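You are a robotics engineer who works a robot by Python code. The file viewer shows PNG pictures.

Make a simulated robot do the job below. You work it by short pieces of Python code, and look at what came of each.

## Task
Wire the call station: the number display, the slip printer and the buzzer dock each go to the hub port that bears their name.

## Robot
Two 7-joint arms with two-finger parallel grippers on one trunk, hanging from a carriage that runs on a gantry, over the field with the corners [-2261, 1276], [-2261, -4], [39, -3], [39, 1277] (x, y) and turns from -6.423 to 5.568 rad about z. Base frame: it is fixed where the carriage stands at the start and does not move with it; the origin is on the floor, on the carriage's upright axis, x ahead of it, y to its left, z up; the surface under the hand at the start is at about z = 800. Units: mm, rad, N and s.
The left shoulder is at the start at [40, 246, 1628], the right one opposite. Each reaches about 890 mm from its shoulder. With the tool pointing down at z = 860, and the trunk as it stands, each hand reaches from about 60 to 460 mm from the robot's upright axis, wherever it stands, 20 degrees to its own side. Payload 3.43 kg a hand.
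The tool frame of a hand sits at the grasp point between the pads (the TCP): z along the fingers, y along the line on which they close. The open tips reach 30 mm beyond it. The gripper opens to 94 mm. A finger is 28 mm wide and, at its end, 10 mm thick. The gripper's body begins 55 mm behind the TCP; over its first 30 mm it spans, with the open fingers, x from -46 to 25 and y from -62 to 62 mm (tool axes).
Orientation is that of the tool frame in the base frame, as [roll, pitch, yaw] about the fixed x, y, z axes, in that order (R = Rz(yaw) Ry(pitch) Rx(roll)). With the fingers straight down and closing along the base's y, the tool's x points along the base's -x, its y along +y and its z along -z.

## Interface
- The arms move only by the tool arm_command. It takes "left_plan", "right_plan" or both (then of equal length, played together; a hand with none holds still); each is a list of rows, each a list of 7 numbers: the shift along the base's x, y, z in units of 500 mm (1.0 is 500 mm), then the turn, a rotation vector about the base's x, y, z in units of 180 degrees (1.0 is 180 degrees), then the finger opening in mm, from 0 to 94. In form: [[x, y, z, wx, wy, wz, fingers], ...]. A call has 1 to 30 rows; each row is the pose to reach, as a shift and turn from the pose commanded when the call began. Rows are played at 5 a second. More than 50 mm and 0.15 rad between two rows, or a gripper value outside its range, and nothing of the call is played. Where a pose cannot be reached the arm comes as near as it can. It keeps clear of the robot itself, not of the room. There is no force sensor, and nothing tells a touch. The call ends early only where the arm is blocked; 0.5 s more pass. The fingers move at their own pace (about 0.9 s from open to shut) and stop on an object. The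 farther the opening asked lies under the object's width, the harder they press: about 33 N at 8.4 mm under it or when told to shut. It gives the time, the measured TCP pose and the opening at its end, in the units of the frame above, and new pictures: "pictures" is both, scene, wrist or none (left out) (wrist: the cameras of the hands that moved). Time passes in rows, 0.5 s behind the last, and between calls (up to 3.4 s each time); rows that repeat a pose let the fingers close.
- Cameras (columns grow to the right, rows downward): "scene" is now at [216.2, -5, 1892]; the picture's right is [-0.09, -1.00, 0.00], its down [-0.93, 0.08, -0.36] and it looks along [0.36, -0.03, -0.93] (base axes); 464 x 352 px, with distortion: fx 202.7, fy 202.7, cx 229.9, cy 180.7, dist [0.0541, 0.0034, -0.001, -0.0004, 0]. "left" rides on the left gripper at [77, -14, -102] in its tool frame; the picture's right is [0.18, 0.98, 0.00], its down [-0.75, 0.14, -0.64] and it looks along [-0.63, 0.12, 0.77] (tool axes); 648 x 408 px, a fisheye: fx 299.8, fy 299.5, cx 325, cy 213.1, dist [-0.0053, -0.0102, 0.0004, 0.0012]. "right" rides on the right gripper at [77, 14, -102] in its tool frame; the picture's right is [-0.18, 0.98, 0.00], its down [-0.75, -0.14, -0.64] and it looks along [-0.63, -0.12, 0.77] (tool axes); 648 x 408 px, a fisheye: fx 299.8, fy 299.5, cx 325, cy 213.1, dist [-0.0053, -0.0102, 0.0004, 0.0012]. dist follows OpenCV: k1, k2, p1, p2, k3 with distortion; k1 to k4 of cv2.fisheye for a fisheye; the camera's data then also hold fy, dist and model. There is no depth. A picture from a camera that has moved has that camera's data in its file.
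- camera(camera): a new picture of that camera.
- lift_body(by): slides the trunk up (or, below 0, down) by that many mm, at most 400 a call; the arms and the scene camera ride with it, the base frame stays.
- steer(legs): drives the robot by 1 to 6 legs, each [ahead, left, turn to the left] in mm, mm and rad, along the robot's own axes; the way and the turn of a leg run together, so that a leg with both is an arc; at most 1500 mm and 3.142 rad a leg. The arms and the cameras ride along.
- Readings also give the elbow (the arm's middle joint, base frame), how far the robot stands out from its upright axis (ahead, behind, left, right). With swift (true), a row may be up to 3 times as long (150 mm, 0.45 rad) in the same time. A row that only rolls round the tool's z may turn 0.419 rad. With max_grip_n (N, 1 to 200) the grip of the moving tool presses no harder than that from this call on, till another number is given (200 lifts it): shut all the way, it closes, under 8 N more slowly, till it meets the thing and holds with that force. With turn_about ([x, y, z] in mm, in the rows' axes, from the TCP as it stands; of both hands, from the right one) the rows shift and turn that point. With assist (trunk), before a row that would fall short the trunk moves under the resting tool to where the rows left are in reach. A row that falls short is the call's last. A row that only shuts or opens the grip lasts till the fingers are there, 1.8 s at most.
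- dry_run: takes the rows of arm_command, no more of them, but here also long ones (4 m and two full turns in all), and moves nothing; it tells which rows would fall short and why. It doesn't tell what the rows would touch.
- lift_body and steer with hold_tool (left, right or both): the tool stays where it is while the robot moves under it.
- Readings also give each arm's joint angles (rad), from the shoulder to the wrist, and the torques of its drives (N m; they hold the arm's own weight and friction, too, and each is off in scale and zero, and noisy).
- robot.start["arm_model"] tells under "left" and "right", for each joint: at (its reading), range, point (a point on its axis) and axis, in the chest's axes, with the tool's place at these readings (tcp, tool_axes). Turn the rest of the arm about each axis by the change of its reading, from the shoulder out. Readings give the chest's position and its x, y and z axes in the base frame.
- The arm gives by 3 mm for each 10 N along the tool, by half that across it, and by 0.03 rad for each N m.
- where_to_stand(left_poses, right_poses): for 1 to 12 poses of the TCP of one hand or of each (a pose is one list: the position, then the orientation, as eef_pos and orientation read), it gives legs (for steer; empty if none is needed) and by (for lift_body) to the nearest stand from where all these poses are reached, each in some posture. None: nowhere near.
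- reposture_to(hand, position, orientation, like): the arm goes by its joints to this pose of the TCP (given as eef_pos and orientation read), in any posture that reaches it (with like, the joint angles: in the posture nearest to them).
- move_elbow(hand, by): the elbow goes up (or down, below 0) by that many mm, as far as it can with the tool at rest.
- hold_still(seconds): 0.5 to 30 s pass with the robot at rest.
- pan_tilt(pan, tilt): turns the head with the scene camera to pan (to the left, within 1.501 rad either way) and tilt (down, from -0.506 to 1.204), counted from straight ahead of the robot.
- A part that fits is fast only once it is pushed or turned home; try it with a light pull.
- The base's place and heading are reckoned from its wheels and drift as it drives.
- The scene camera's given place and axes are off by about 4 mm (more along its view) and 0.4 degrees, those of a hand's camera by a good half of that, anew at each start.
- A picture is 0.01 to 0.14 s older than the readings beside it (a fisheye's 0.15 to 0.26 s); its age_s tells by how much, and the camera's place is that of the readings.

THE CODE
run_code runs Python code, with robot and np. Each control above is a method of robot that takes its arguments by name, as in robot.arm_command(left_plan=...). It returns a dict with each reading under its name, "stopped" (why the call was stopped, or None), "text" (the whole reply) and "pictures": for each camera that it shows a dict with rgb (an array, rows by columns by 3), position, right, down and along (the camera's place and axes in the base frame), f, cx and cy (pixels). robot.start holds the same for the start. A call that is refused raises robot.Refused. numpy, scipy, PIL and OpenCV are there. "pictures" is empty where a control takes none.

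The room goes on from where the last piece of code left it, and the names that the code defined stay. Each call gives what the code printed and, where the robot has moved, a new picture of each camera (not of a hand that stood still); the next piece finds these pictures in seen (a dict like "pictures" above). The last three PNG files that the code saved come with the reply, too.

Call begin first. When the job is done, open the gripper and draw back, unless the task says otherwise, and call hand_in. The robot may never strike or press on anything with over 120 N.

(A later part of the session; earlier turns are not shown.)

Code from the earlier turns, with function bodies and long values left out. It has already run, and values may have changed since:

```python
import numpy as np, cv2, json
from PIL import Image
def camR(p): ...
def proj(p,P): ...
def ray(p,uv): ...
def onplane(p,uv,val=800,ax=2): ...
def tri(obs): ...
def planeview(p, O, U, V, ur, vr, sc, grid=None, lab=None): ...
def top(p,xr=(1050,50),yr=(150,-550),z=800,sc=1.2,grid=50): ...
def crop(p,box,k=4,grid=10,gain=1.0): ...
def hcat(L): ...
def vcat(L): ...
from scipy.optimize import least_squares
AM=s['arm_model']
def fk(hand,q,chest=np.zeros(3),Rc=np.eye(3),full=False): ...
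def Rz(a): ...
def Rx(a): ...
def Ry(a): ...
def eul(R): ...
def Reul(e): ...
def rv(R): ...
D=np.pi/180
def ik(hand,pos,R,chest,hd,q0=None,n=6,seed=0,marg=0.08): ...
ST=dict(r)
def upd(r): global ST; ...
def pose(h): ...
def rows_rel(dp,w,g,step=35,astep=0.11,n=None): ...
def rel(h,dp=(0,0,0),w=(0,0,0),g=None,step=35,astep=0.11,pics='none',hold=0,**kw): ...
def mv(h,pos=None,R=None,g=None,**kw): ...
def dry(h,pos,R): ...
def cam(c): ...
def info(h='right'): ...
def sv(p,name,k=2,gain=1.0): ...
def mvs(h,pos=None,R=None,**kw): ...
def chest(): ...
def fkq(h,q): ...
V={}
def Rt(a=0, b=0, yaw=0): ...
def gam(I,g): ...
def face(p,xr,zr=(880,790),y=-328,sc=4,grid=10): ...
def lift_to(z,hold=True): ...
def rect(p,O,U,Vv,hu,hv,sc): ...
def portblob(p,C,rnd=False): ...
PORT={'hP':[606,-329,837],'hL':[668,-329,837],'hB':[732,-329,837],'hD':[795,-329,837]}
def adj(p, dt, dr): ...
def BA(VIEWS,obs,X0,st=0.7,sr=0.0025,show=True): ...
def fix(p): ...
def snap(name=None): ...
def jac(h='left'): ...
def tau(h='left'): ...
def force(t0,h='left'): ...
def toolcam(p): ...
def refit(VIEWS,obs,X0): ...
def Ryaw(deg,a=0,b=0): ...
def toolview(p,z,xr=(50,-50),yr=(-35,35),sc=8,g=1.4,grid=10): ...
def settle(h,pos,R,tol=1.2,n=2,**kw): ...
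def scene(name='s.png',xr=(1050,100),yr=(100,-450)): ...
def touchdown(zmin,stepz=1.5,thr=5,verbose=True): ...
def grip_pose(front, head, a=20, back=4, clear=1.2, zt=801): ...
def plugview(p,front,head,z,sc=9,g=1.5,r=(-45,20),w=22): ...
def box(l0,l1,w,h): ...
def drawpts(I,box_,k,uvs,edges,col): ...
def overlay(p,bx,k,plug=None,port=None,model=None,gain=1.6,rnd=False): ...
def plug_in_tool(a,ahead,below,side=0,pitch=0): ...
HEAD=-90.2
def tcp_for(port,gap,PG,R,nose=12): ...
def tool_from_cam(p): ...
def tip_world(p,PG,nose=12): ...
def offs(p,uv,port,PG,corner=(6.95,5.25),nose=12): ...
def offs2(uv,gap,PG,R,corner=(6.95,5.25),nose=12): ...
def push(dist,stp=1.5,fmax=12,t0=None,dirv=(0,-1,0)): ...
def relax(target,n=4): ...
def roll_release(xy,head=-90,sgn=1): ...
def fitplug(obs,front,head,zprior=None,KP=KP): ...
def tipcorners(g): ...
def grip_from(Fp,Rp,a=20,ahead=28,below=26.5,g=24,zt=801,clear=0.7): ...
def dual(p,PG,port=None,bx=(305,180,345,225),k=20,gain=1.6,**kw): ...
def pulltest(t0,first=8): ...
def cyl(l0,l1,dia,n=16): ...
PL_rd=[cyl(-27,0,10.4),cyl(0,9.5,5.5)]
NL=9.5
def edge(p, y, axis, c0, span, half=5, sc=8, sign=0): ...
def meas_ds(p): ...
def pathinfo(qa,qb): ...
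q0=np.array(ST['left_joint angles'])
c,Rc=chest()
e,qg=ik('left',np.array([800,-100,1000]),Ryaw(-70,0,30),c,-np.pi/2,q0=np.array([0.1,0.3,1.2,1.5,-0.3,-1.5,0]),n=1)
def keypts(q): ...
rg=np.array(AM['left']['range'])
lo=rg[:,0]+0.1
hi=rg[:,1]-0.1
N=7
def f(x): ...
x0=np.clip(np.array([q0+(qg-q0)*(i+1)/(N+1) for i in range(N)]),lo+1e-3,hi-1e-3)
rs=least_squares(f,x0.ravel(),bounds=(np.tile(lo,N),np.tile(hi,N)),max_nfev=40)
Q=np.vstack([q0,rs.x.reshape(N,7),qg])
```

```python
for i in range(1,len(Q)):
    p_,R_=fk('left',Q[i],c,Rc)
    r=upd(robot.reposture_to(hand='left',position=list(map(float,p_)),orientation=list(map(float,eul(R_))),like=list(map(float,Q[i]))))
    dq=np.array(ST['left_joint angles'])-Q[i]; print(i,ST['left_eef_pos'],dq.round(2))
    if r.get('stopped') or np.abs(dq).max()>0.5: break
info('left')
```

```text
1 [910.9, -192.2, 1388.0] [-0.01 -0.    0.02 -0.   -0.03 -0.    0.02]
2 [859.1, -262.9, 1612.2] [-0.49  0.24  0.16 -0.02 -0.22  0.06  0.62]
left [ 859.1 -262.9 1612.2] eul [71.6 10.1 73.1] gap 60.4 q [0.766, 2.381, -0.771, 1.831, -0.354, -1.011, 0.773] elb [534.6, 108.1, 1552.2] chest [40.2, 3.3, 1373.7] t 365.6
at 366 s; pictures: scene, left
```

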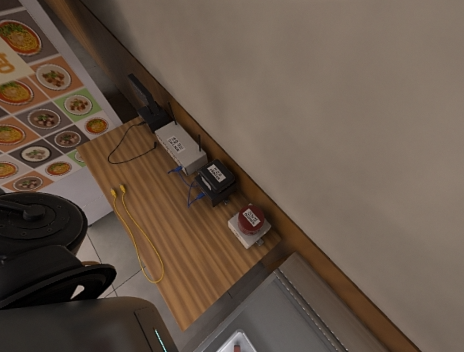

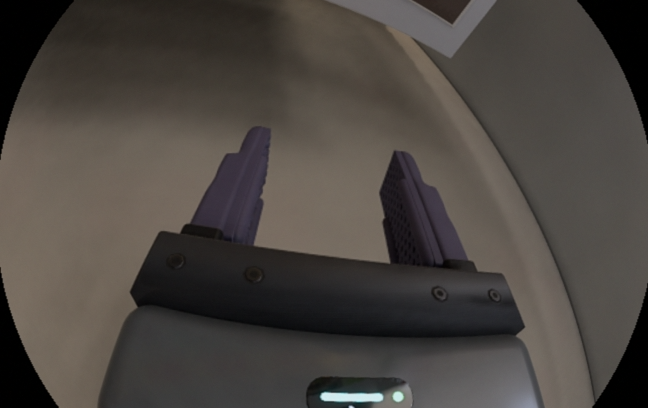

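```python
for i in range(3,len(Q)):
    qa=np.array(ST['left_joint angles']); c,Rc=chest()
    K=np.array([keypts(qa+(Q[i]-qa)*t) for t in np.linspace(0,1,8)]).reshape(-1,3)
    print(' path',K.min(0).round(),K.max(0).round())
    if K[:,1].min()<-370 or K[:,0].max()>1000: break
    p_,R_=fk('left',Q[i],c,Rc)
    r=upd(robot.reposture_to(hand='left',position=list(map(float,p_)),orientation=list(map(float,eul(R_))),like=list(map(float,Q[i]))))
    dq=np.array(ST['left_joint angles'])-Q[i]; print(i,ST['left_eef_pos'],dq.round(2))
    if r.get('stopped') or np.abs(dq).max()>1.0: break
info('left')
```

```text
path [ 536. -299. 1451.] [ 888.  105. 1776.]
3 [781.4, -263.2, 1761.3] [-0.26  0.23  0.11 -0.02 -0.37  0.05  0.59]
 path [ 567. -287. 1429.] [ 807.   85. 1818.]
4 [742.4, -262.3, 1805.8] [-0.1   0.2   0.04 -0.02 -0.51  0.04  0.63]
 path [ 572. -282. 1370.] [ 808.   26. 1819.]
5 [781.3, -262.9, 1753.3] [-0.07  0.01  0.06 -0.   -0.02  0.01  0.04]
 path [ 603. -277. 1272.] [ 889.  -74. 1761.]
6 [859.4, -262.2, 1593.2] [-0.01  0.    0.01  0.   -0.04  0.    0.03]
 path [ 527. -295. 1137.] [ 914.  -67. 1610.]
7 [886.5, -265.2, 1273.2] [ 0.   -0.    0.01 -0.   -0.07  0.    0.05]
 path [ 408. -271.  970.] [ 909.   41. 1383.]
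8 [799.0, -102.5, 995.1] [ 0.01 -0.    0.02 -0.   -0.11  0.    0.09]
left [ 799.  -102.5  995.1] eul [149.9   0.3 110. ] gap 60.4 q [-0.284, 0.281, 1.204, 1.796, -0.171, -1.569, -0.595] elb [410.8, 42.9, 1065.4] chest [39.6, 3.0, 1374.1] t 374.8
at 375 s; pictures: scene, left
```

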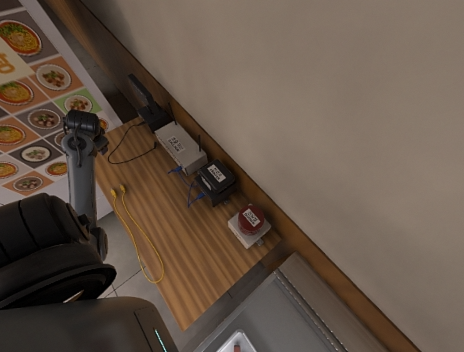

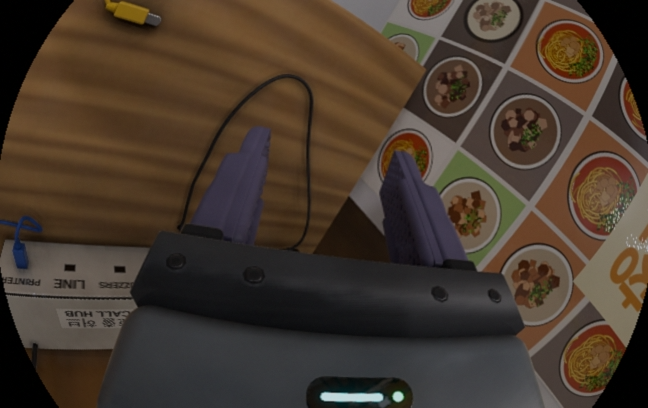

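```python
print(onplane(V['chk_ds'],(153,127),806),onplane(V['chk_ds'],(126,103),806))
mvs('left',[815,-235,900],Ryaw(-45,5,10),g=30); info('left')
lift_to(1310)
mvs('left',[830,-252,870],Ryaw(-35,5,0),hold=1); info('left')
p=snap('k6')
gam(top(p,(890,790),(-220,-320),z=806,sc=8,grid=10),1.8).save('a.png')
```

```text
[ 833.761 -310.162  806.   ] [ 813.221 -295.154  806.   ]
left [ 815.4 -235.3  902. ] eul [170.2   4.6 134.1] gap 30.5 q [0.098, 0.456, 1.047, 1.22, 0.017, -1.536, -0.328] elb [458.5, -83.6, 1086.0] chest [39.5, 3.2, 1374.1] t 376.2
left [ 829.8 -252.1  868.1] eul [179.6   5.  144.6] gap 30.5 q [0.239, 0.518, 1.127, 1.136, 0.127, -1.618, -0.36] elb [478.1, -118.0, 1041.5] chest [39.7, 5.5, 1309.0] t 379.0
at 379 s; pictures: scene, right, left, a.png
```

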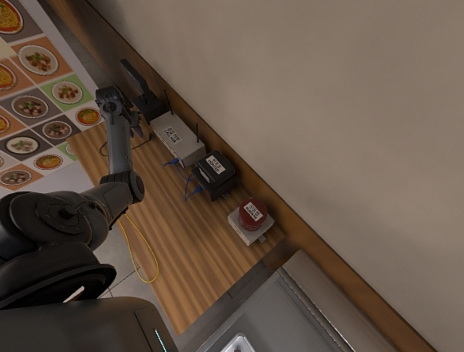

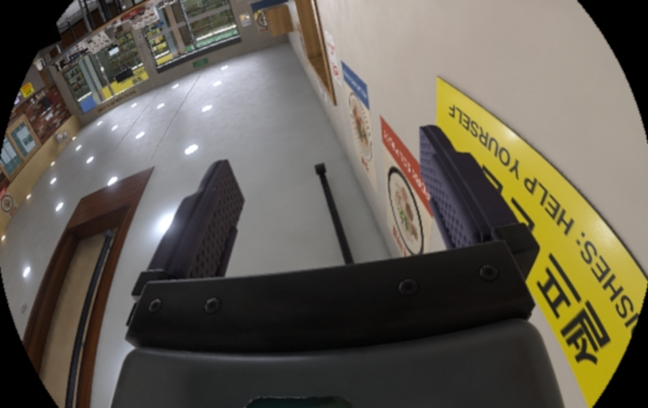

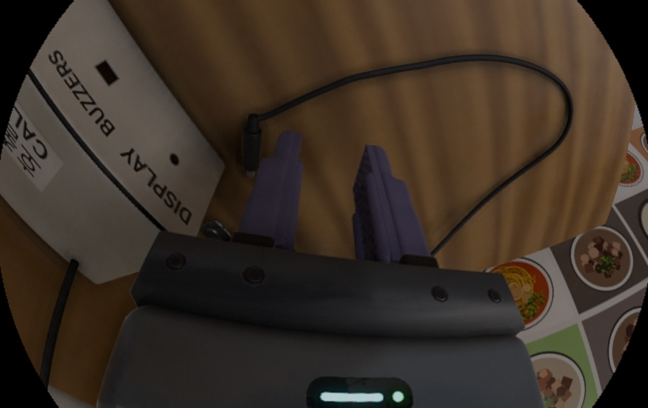

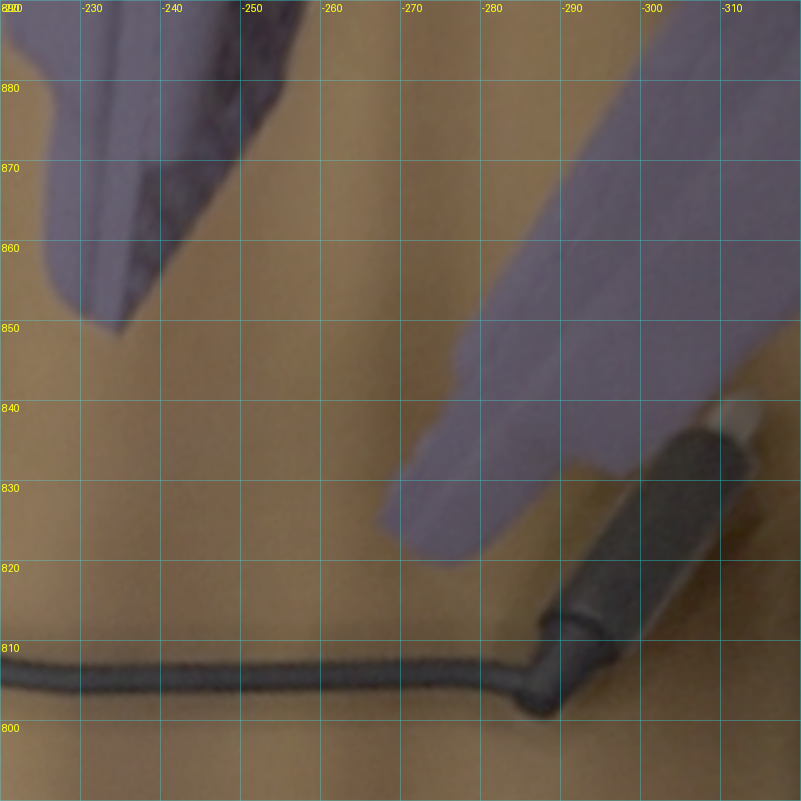

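```python
mvs('left',[805.5,-260,865],Ryaw(-90),g=24,hold=1)
settle('left',np.array([805.5,-260,835.]),Ryaw(-90),step=8); info('left')
p1=snap()
lag=touchdown(827,stepz=1.2,thr=4)
rel('left',[0,0,max(lag,0)+1.2],hold=1)
rel('left',g=0,hold=5); info('left')
rel('left',[0,2,6],step=4)
rel('left',[-25,62,0],step=8)
p2=snap()
rel('left',[0,0,-4],step=4)
rel('left',g=24,hold=4)
rel('left',[0,0,35],step=10)
mvs('left',[795,-230,872],Ryaw(-50,5),g=50,hold=1); info('left')
p=snap('k7')
hcat([Image.fromarray(q['rgb']) for q in (p1,p2)]).save('b.png')
gam(top(p,(850,750),(-190,-290),z=806,sc=8,grid=10),1.8).save('a.png')
```

```text
mv err [-2.6 -1.8 -0.2] [0.004 0.003 0.001]
left [ 804.6 -259.3  834.2] eul [179.9   0.2  90. ] gap 24.4 q [0.225, 0.511, 1.168, 1.066, -0.311, -1.62, -0.909] elb [474.9, -112.8, 1038.2] chest [39.9, 5.4, 1309.0] t 383.0
0 [804.5, -260.2, 834.6] [0. 0. 0.] 0.0
1 [805.1, -259.5, 833.4] [-0.2  0.3  0.2] 0.0
2 [804.0, -259.8, 831.2] [-0.6  0.3  0.4] -1.0
3 [804.9, -259.3, 830.9] [-0.5  0.1  0.5] -0.1
4 [805.0, -259.3, 830.8] [ 0.8 -1.2 -2.6] 1.0
5 [805.2, -259.4, 830.8] [ 1.  -2.8 -5.1] 2.2
left [ 804.  -260.7  830.1] eul [-180.    0.   90.] gap 2.8 q [0.225, 0.515, 1.161, 1.051, -0.307, -1.609, -0.906] elb [478.0, -115.3, 1038.5] chest [39.9, 5.4, 1309.0] t 388.6
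left [ 794.9 -230.1  871. ] eul [179.8   5.  129.8] gap 49.9 q [0.188, 0.393, 1.234, 1.354, -0.058, -1.709, -0.508] elb [439.5, -103.7, 1014.7] chest [39.7, 5.5, 1309.0] t 397.3
at 397 s; pictures: scene, left, b.png, a.png
```

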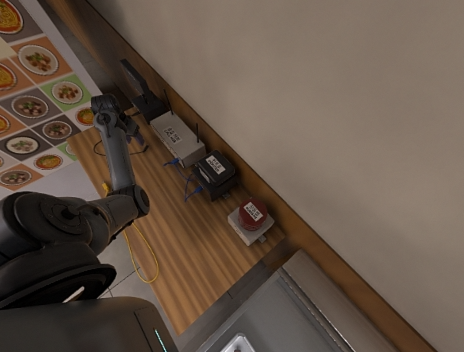

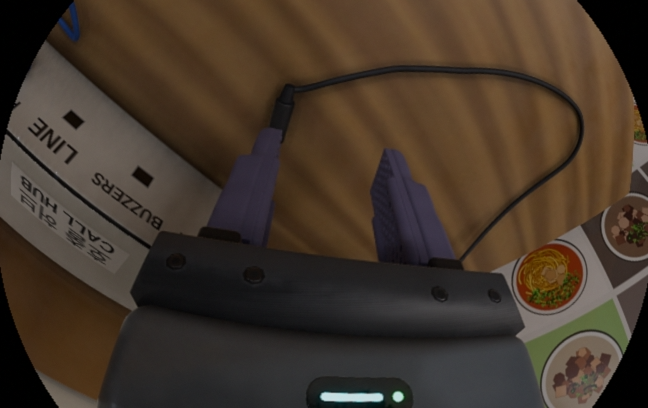

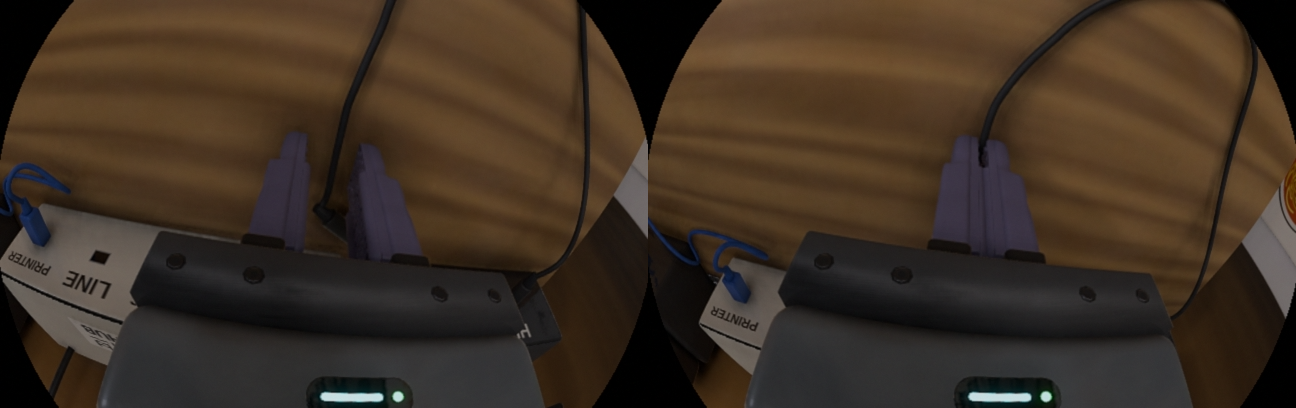

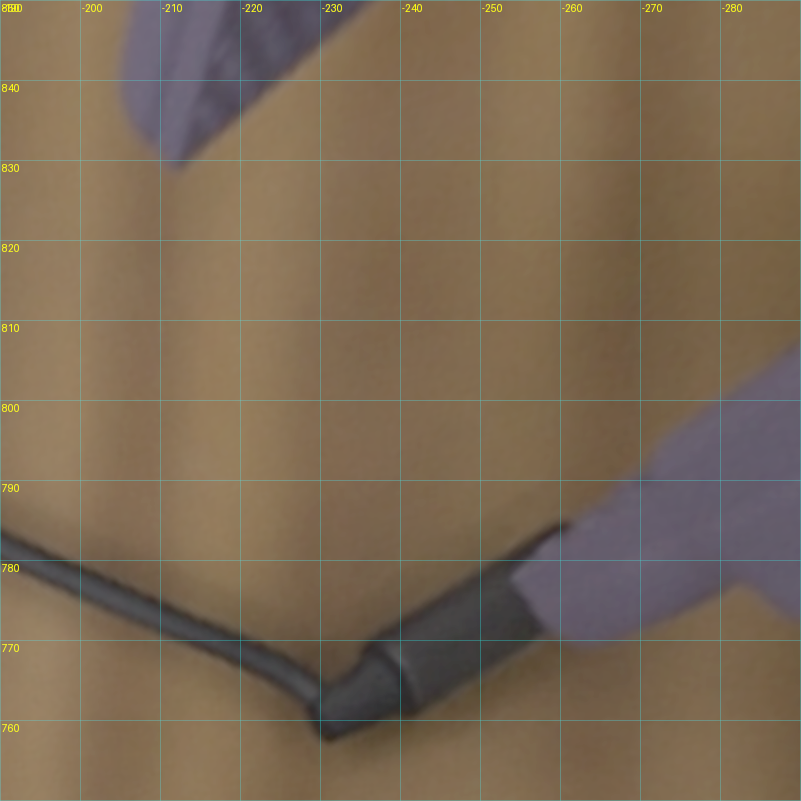

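```python
fr,hd=(779.3,-261.4),-58
P,R=grip_pose(fr,hd,a=10,back=5,clear=0.8)
settle('left',P+[0,0,16],R,g=26); info('left')
p=snap('k8')
hcat([plugview(p,fr,hd,806,g=1.9),crop(p,(280,90,380,200),6,10,1.9)]).save('a.png')
```

```text
left [ 765.9 -241.4  850.6] eul [180.   10.  122.2] gap 26.1 q [0.204, 0.267, 1.292, 1.45, -0.127, -1.632, -0.614] elb [404.8, -111.1, 1001.0] chest [40.0, 5.4, 1309.0] t 399.0
at 399 s; pictures: scene, left, a.png
```

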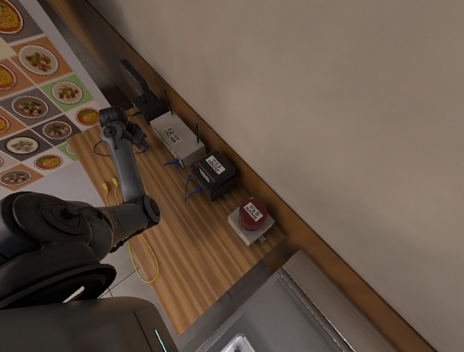

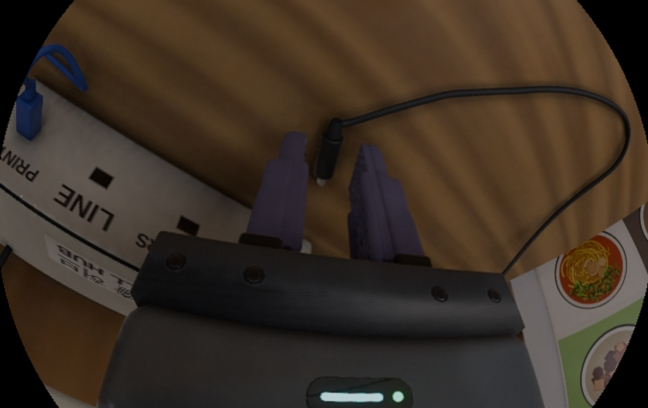

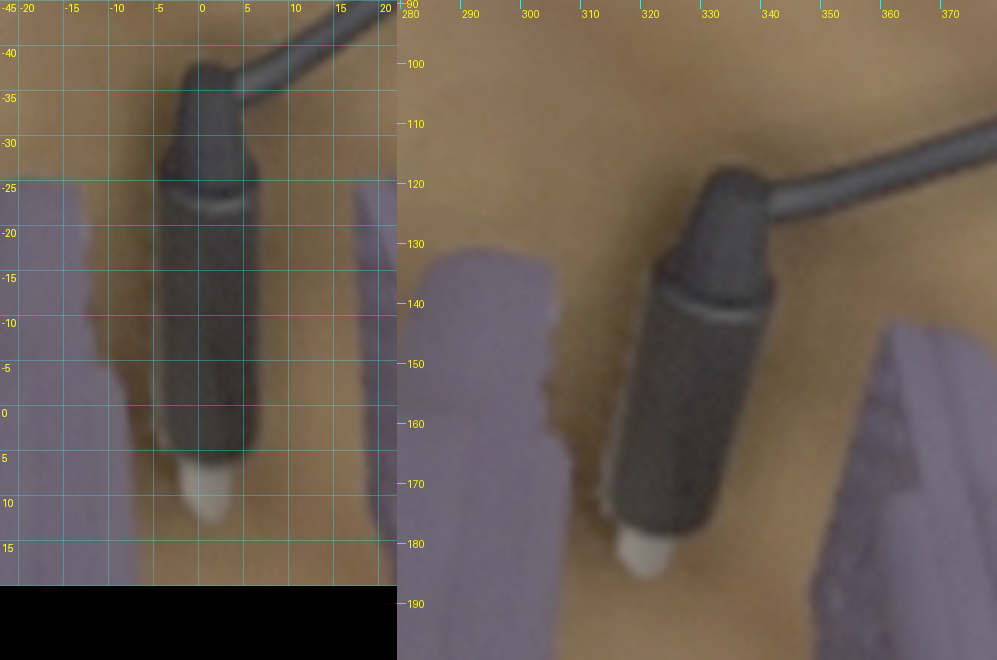

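```python
d=np.array([np.cos(hd*D),np.sin(hd*D),0]); n=np.array([-d[1],d[0],0])
P2=P+d*1.5+n*1.2
settle('left',P2+[0,0,3],R,step=6); info('left')
lag=touchdown(828,stepz=1.2,thr=4)
rel('left',[0,0,max(lag,0)+1.2],hold=1); info('left')
p1=snap('k9')
rel('left',g=0,hold=5); info('left')
p2=snap('k10')
rel('left',[0,0,36],step=10); info('left')
p3=snap('k11')
PG=plug_in_tool(10,24.6,26.7,0.0)
hcat([overlay(q,(290,115,370,215),8,PG if i!=1 else None,model=PL_rd,gain=2) for i,q in enumerate((p1,p2,p3))]).save('a.png')
```

```text
left [ 768.1 -241.9  836.3] eul [179.9  10.1 121.7] gap 26.1 q [0.201, 0.269, 1.295, 1.41, -0.133, -1.592, -0.621] elb [400.2, -109.8, 998.4] chest [39.9, 5.4, 1309.0] t 400.4
0 [768.7, -242.1, 833.4] [0. 0. 0.] 0.0
1 [767.4, -241.5, 833.0] [ 1.2  0.2 -0.7] 0.8
2 [767.7, -241.4, 832.8] [ 1.3 -0.3 -2.1] 1.8
3 [767.8, -241.4, 832.8] [ 2.3 -0.8 -3.1] 3.0
4 [767.8, -241.4, 832.8] [ 5.3 -1.1 -9.1] 4.2
left [ 767.4 -241.8  833.5] eul [179.9  10.  121.7] gap 26.1 q [0.201, 0.269, 1.293, 1.403, -0.131, -1.587, -0.621] elb [400.2, -109.8, 998.4] chest [39.9, 5.4, 1308.8] t 403.5
left [ 767.4 -241.9  833.5] eul [179.9  10.  121.7] gap 10.5 q [0.201, 0.269, 1.293, 1.403, -0.131, -1.587, -0.621] elb [400.2, -109.8, 998.4] chest [39.9, 5.4, 1309.0] t 405.3
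left [ 768.7 -241.8  871.8] eul [179.9  10.  121.7] gap 10.5 q [0.216, 0.279, 1.292, 1.487, -0.134, -1.686, -0.62] elb [408.5, -114.8, 1000.5] chest [40.0, 5.4, 1308.9] t 406.5
at 407 s; pictures: scene, left, a.png
```

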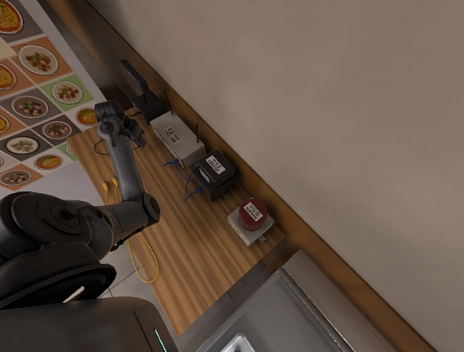

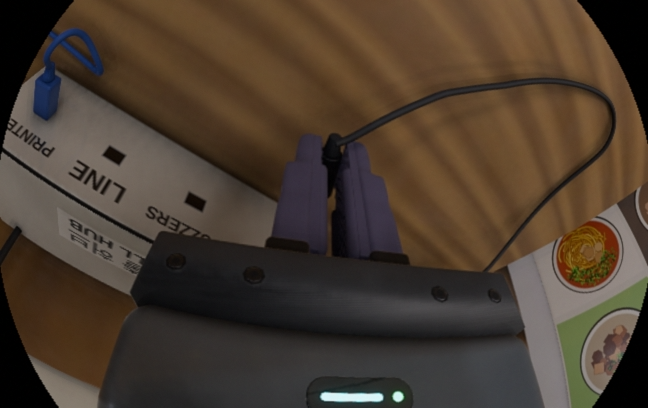

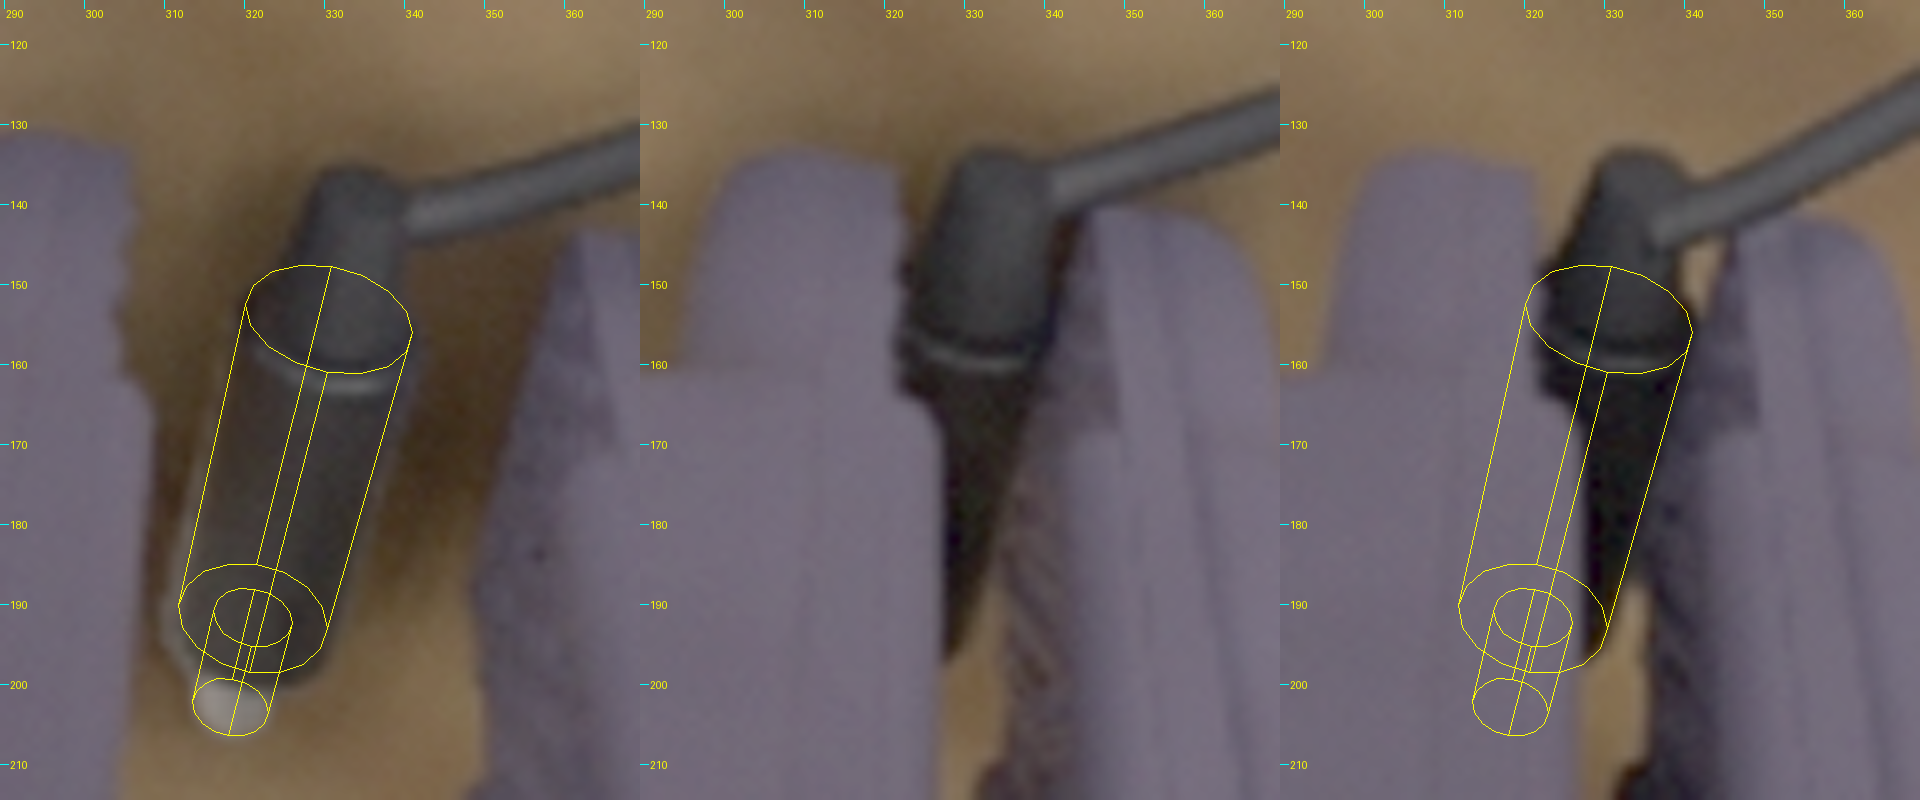

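```python
R=Ryaw(HEAD,10,0)
Pd=tcp_for(PORT['hD'],0,PG,R,NL); print(Pd)
mvs('left',Pd+[0,40,3],R,step=15,astep=0.08,hold=1); info('left')
pr=snap('hD0')
settle('left',Pd+[0,8,0],R,step=8); info('left')
def meas_hub(p,target='hD',refs=('hL','hB'),nose=NL):
    T=tip_world(p,PG,nose); y=-327.4
    for _ in range(2):
        b=[portblob(p,[PORT[k][0],y,PORT[k][2]])[0] for k in refs]
        sp=b[1][0]-b[0][0]; y0=y; y=p['position'][1]+(y-p['position'][1])*(PORT[refs[1]][0]-PORT[refs[0]][0])/sp
    C=b[1]+(PORT[target]-PORT[refs[1]])
    print('tip',T,'refs',b,'y',y0,'offset',C-T); return C,T
p=snap('hD1'); C,T=meas_hub(p)
gam(face(p,(840,640),(880,790),y=C[1],sc=6),1.5).save('a.png')
```

```text
[ 793.245 -293.559  866.178]
left [ 793.4 -253.9  868. ] eul [-179.9    9.9   89.9] gap 10.5 q [0.302, 0.408, 1.375, 1.269, -0.386, -1.703, -1.007] elb [446.7, -133.0, 1025.9] chest [39.7, 5.4, 1309.0] t 408.5
left [ 792.9 -286.4  866.4] eul [-179.9    9.9   89.9] gap 10.5 q [0.325, 0.429, 1.297, 1.208, -0.36, -1.669, -0.962] elb [453.8, -140.3, 1033.0] chest [39.8, 5.4, 1309.0] t 409.7
tip [ 792.047 -319.666  839.448] refs [array([ 667.842, -327.333,  839.422]), array([ 730.089, -327.333,  839.409])] y -327.3329647541352 offset [ 0.412 -7.824 -0.047]
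at 410 s; pictures: scene, left, a.png
```

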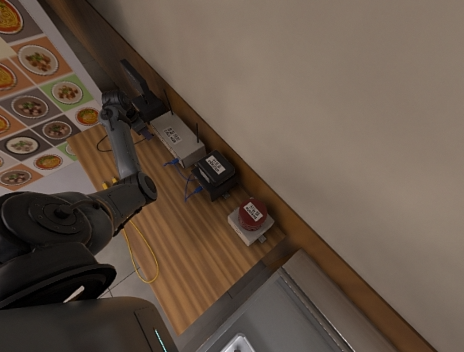

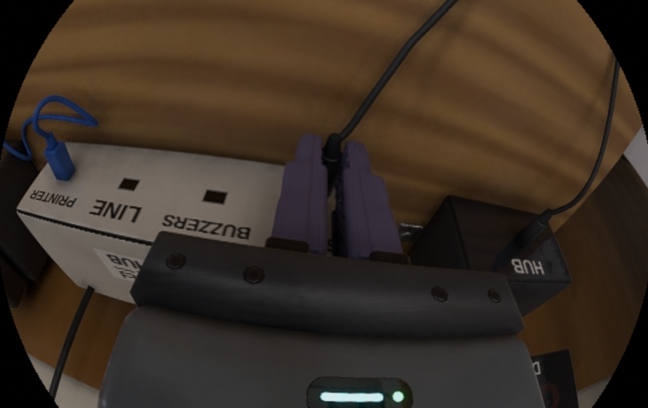

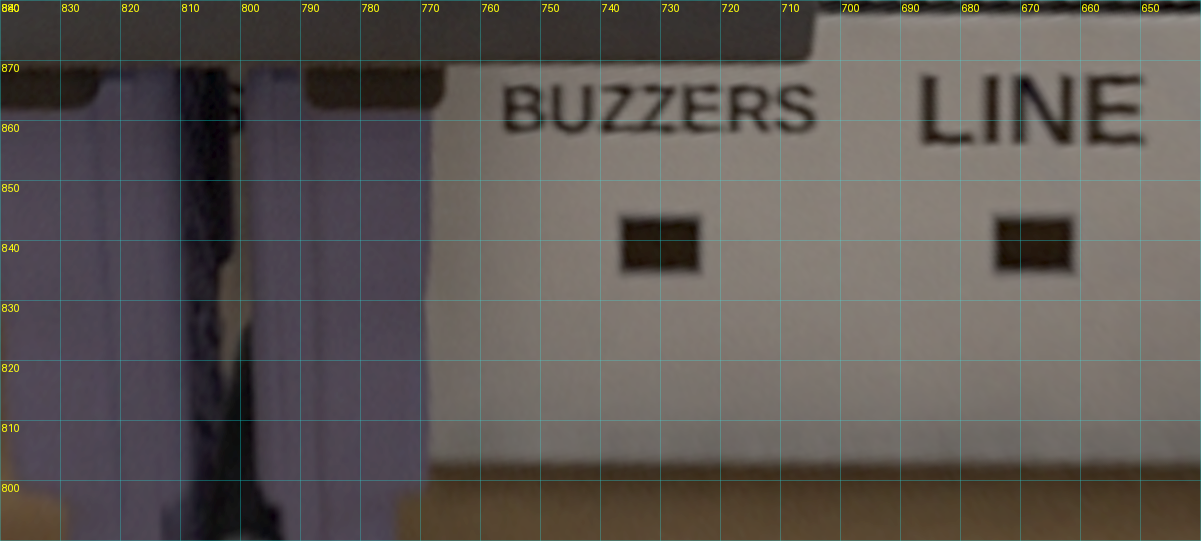

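```python
rel('left',[0.4,-5,0.2],hold=2)
p=snap(); C,T=meas_hub(p); e=C-T
rel('left',[e[0],0,e[2]+0.3],hold=1)
t0,dd=push(11,stp=1.0,fmax=7)
p=snap(); C,T=meas_hub(p)
crop(p,(290,115,370,215),8,10,2).save('a.png')
```

```text
tip [ 791.881 -323.642  840.63 ] refs [array([ 666.784, -325.683,  839.718]), array([ 729.053, -325.683,  839.699])] y -325.68281483329105 offset [-0.459 -2.198 -0.939]
1.0 [792.7, -291.9, 865.4] moved 1.7 [0. 0. 0.]
2.0 [792.6, -292.0, 865.5] moved 1.8 [ 2.  -0.3 -1.3]
3.0 [791.4, -293.8, 867.3] moved 3.6 [ 2.8 -1.6 -2.5]
4.0 [791.5, -294.2, 867.2] moved 4.0 [ 2.2 -2.4 -2.6]
5.0 [793.5, -294.2, 867.0] moved 4.0 [ 2.1 -2.5 -3.7]
6.0 [793.4, -294.7, 867.0] moved 4.5 [ 2.5 -3.5 -3.6]
7.0 [792.9, -295.0, 866.7] moved 4.8 [-0.3 -5.2 -2.5]
8.0 [792.4, -295.7, 867.6] moved 5.5 [ 2.2 -6.6 -2.3]
9.0 [792.4, -295.9, 867.5] moved 5.7 [ 3.6 -7.5 -4. ]
tip [ 792.07  -330.39   839.832] refs [array([ 667.665, -327.368,  839.199]), array([ 729.886, -327.368,  839.139])] y -327.36787155608835 offset [ 0.185  2.865 -0.702]
at 415 s; pictures: scene, left, a.png
```

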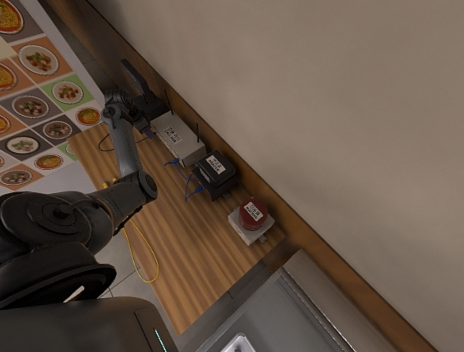

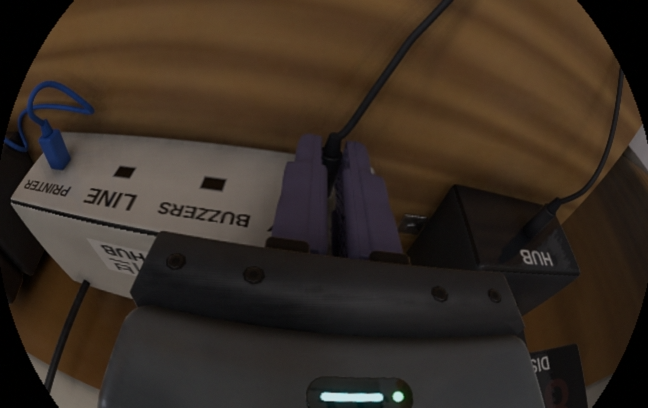

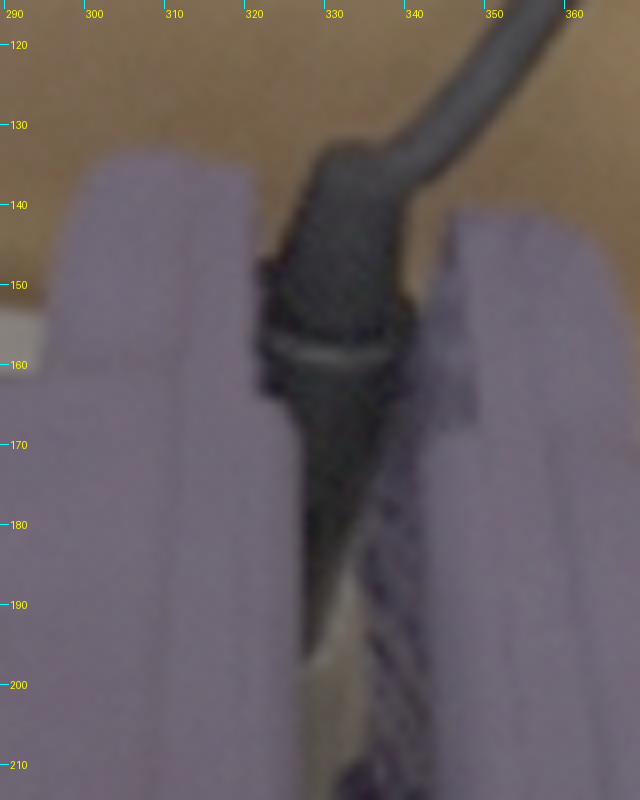

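```python
t0,dd=push(18,stp=1.5,fmax=18,t0=t0)
p=snap(); C,T=meas_hub(p)
crop(p,(290,115,370,215),8,10,2).save('a.png')
```

```text
1.5 [793.2, -297.5, 867.5] moved 1.6 [ 5.  -9.1 -4.8]
3.0 [793.2, -297.8, 867.5] moved 1.9 [  4.9 -10.2  -5. ]
4.5 [792.4, -297.8, 867.0] moved 1.9 [  4.6 -13.2  -5.3]
6.0 [793.0, -301.0, 866.8] moved 5.1 [  2.9 -10.6  -3.9]
7.5 [794.1, -302.0, 867.3] moved 6.1 [  0.8 -10.1  -3. ]
9.0 [794.2, -302.1, 867.4] moved 6.2 [  5.3 -15.1  -6. ]
10.5 [794.2, -302.2, 867.5] moved 6.3 [  2.6 -16.2  -4.8]
12.0 [794.2, -302.3, 867.6] moved 6.4 [  3.4 -18.6  -4.8]
tip [ 793.313 -335.316  840.161] refs [array([ 668.978, -326.176,  839.33 ]), array([ 731.17 , -326.176,  839.42 ])] y -326.17600283426043 offset [ 0.226  8.983 -0.75 ]
at 420 s; pictures: scene, left, a.png
```

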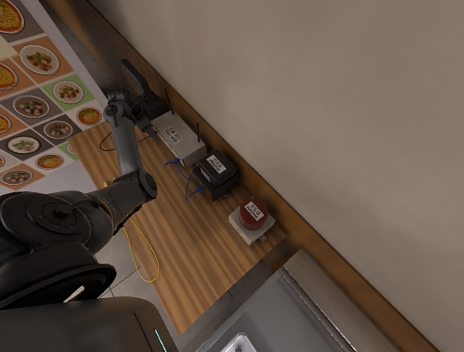

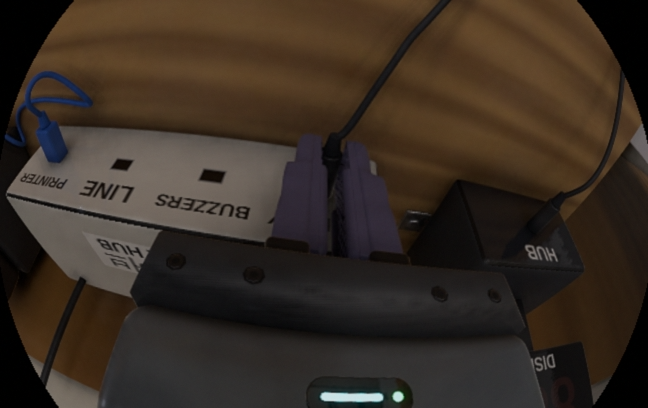

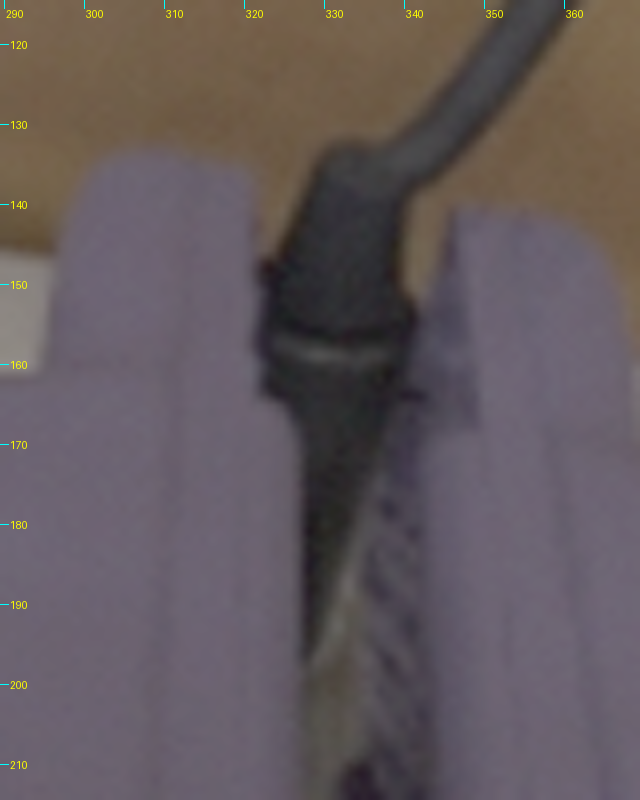

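```python
pulltest(t0,first=7)
relax([0,-7,0]); relax([0,4,0])
rel('left',g=32,hold=4)
rel('left',[0,3,45],step=10); info('left')
mvs('left',[790,-280,905],Ryaw(-55,5),g=60); p=snap('chk_hD'); crop(p,(200,80,460,260),5,20,1.6).save('a.png')
mvs('left',[740,-150,915],Ryaw(-30,0,10),g=32); lift_to(1400)
mvs('left',[695,-60,868],Ryaw(-3),hold=1); info('left')
p=snap('yA1')
gam(top(p,(745,645),(0,-100),z=815,sc=8,grid=10),1.3).save('b.png')
scene().save('c.png')
```

```text
relaxed [794.1, -302.0, 867.3] [ 1.  -6.2 -2.5]
relaxed [794.2, -301.9, 867.2] [ 2.9 -4.8 -3.1]
relaxed [794.2, -301.8, 867.2] [ 3.5 -1.8 -2.6]
relaxed [794.2, -301.7, 867.1] [ 1.3  1.6 -1. ]
relaxed [794.2, -301.5, 866.9] [ 0.3  4.8 -1.4]
relaxed [794.3, -301.8, 867.2] [ 4.  -7.  -4.7]
relaxed [794.1, -301.7, 867.0] [ 0.2 -0.3 -2.9]
left [ 792.1 -298.3  911.2] eul [179.8  10.5  89.9] gap 31.8 q [0.38, 0.435, 1.283, 1.293, -0.365, -1.772, -0.951] elb [455.0, -153.5, 1037.4] chest [39.3, 3.8, 1309.3] t 427.0
Traceback (most recent call last):
  File "code87", line 7, in <module>
    mvs('left',[740,-150,915],Ryaw(-30,0,10),g=32); lift_to(1400)
    ~~~^^^^^^^^^^^^^^^^^^^^^^^^^^^^^^^^^^^^^^^^^^^
  File "code6", line 6, in mvs
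    if 'short' in t: raise RuntimeError(t)
                     ^^^^^^^^^^^^^^^^^^^^^
RuntimeError: left hand would fall short: row 3, 4, 5 (row 3: the arm would meet the robot's body; short by 18.0 mm and 0.07 rad; another posture of the arm reaches the last pose; with assist the robot looks for a place from which the rows are in reach)
at 429 s; pictures: scene, left, a.png
```

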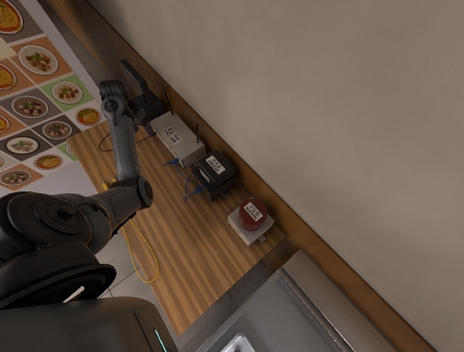

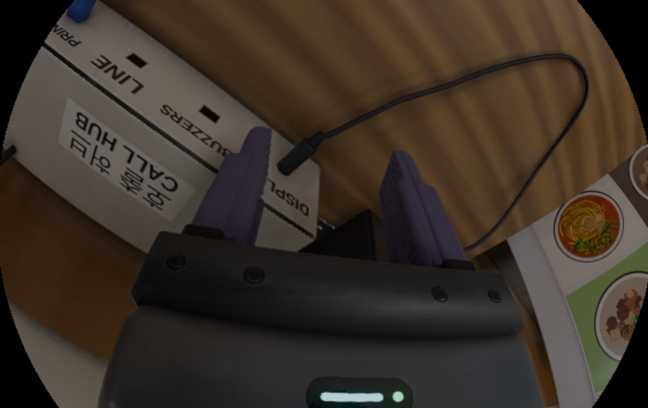

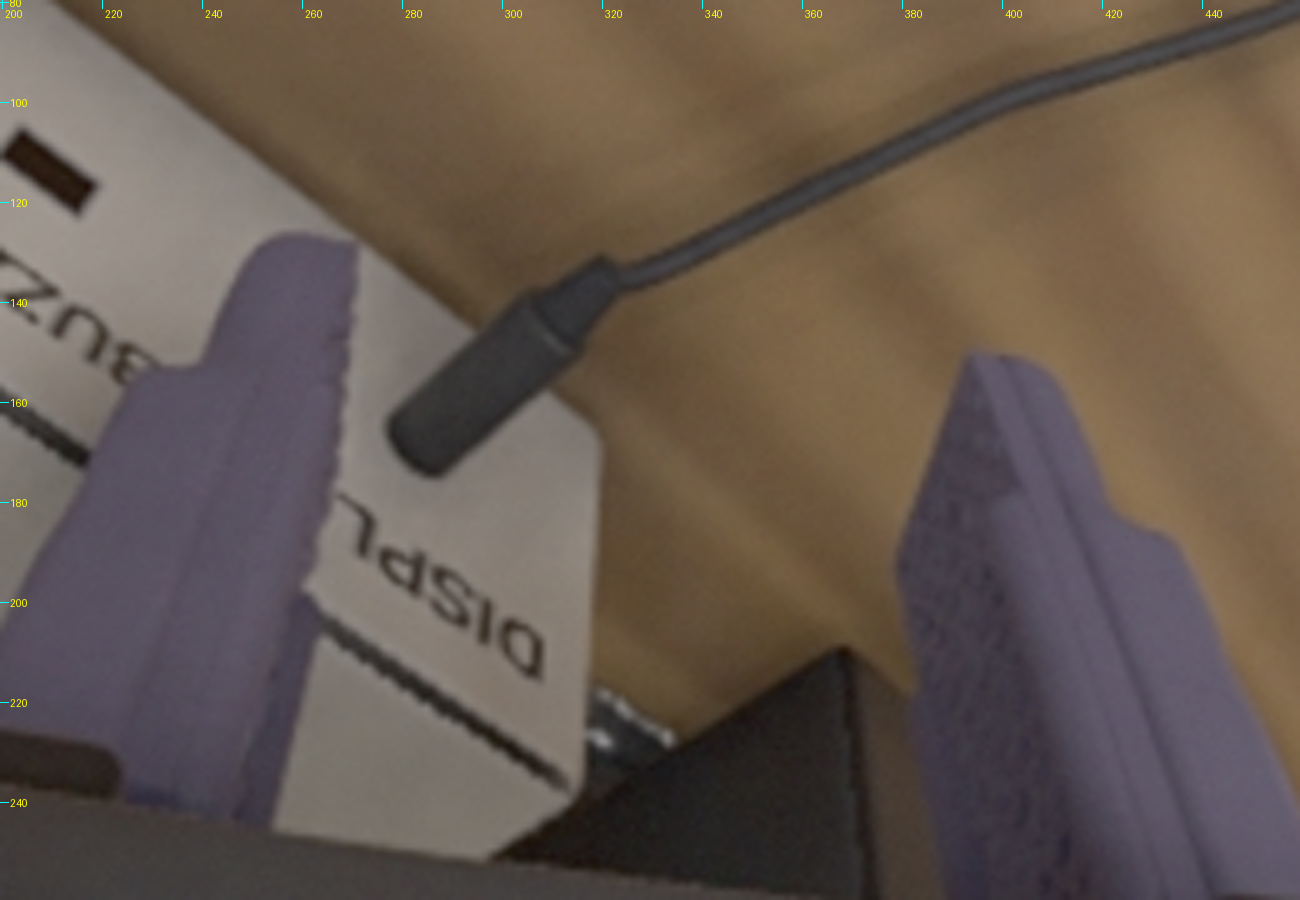

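```python
lift_to(1410)
mvs('left',[740,-150,915],Ryaw(-30,0,10),g=32); 
mvs('left',[695,-60,868],Ryaw(-3),hold=1); info('left')
p=snap('yA1')
gam(top(p,(745,645),(0,-100),z=815,sc=8,grid=10),1.3).save('b.png')
scene().save('c.png')
```

```text
mv err [-3.3  1.4  0.2] [ 0.002  0.002 -0.003]
left [698.3 -61.4 867.8] eul [-179.9    0.1  177.2] gap 31.8 q [-0.005, 0.066, 1.452, 1.553, 0.295, -1.62, -0.222] elb [337.7, -41.6, 1068.8] chest [40.2, 4.3, 1406.9] t 433.6
at 434 s; pictures: scene, right, left, b.png, c.png
```

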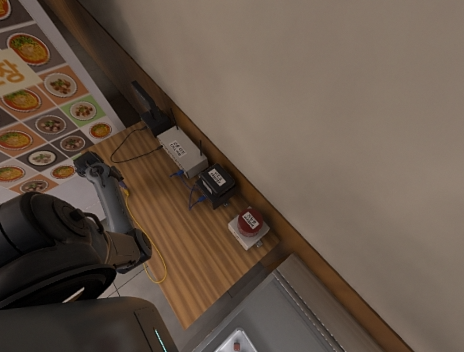

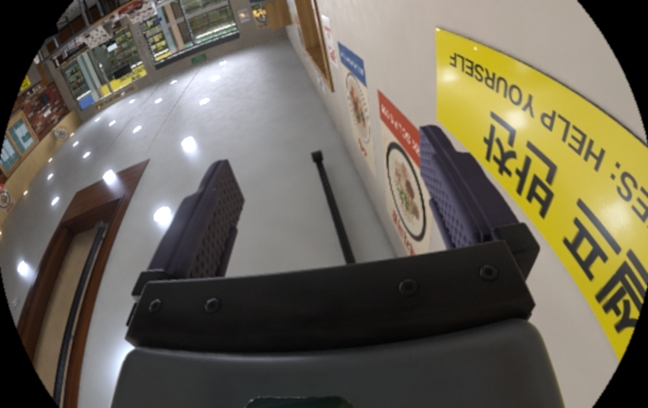

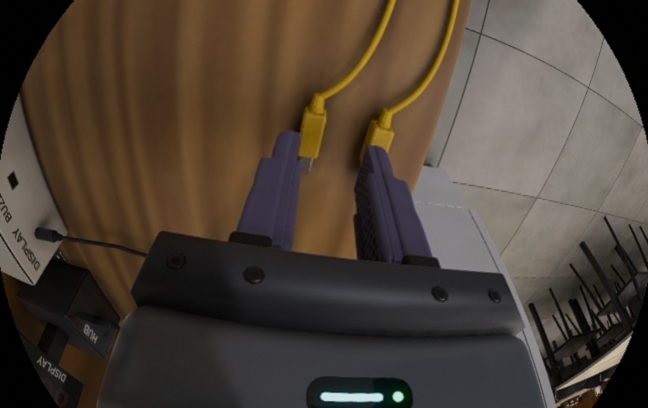

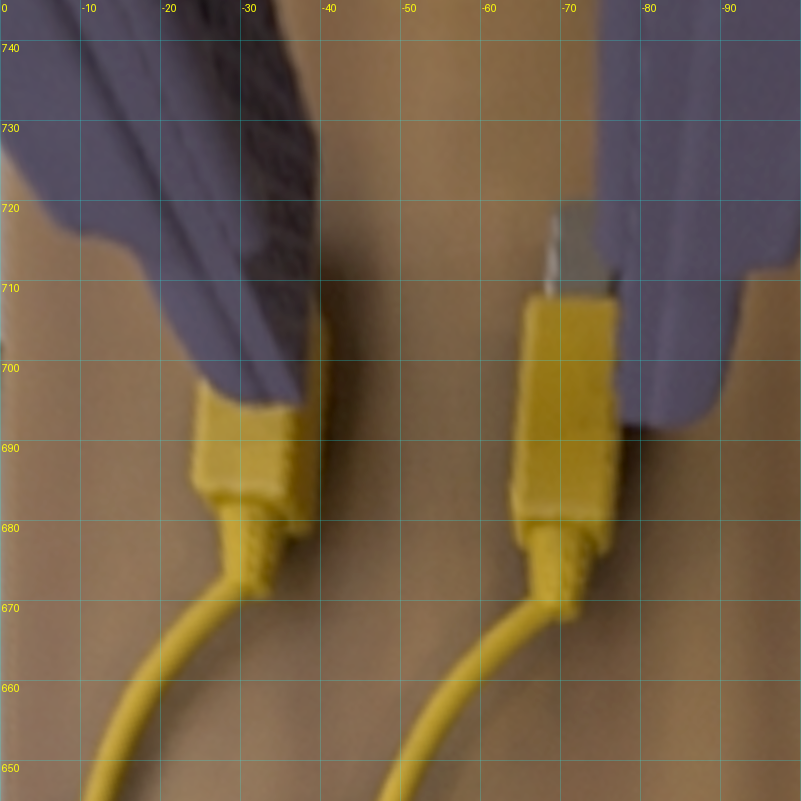

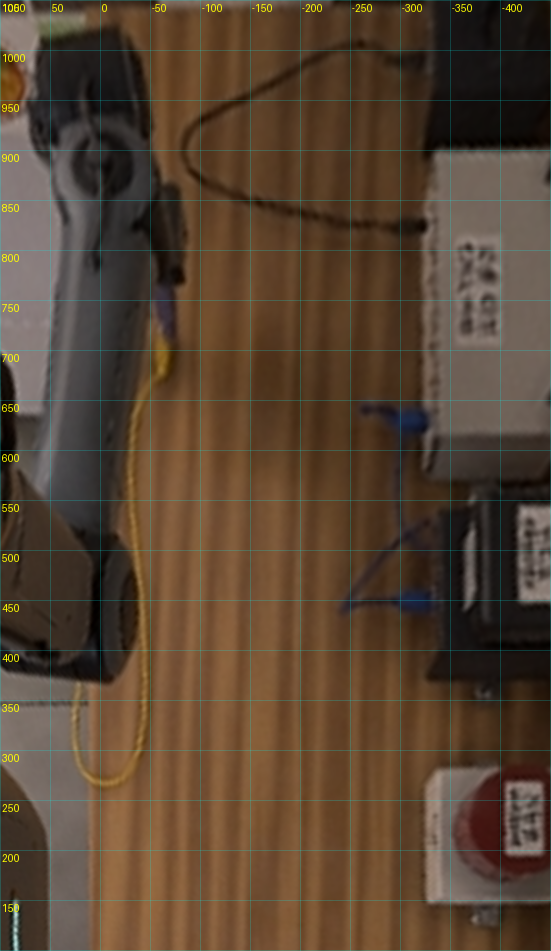

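```python
settle('left',np.array([694,-70.8,839.5]),Ryaw(-2.5),step=10); info('left')
p0=snap()
rel('left',g=0,hold=5); info('left')
rel('left',[0,-5,45],step=12)
mvs('left',[590,-130,885],Ryaw(-60),step=15); p1=snap()
lift_to(1560)
mvs('left',[450,-170,885],Ryaw(-90),step=15); p2=snap()
mvs('left',[300,-195,880],Ryaw(-100),step=15); p3=snap(); info('left')
hcat([Image.fromarray(q['rgb']) for q in (p1,p2,p3)]).save('a.png')
scene().save('c.png')
```

```text
mv err [ 3.4 -1.2  0. ] [-0.001 -0.002 -0.002]
left [694.1 -69.1 840. ] eul [180.    0.  177.6] gap 31.8 q [0.017, 0.065, 1.447, 1.477, 0.297, -1.541, -0.209] elb [339.0, -45.7, 1071.5] chest [40.2, 4.4, 1406.9] t 435.4
left [693.8 -69.3 839.9] eul [-180.    -0.   177.1] gap 11.8 q [0.017, 0.065, 1.447, 1.477, 0.291, -1.541, -0.215] elb [339.0, -45.7, 1071.5] chest [40.1, 4.4, 1406.9] t 437.3
left [ 300.2 -194.9  882.6] eul [-179.8    0.1   80. ] gap 11.8 q [-0.553, -0.054, 0.089, 1.672, -0.01, -1.115, -0.262] elb [267.7, 115.5, 1259.2] chest [39.4, 3.8, 1563.8] t 449.7
at 450 s; pictures: scene, right, left, a.png, c.png
```

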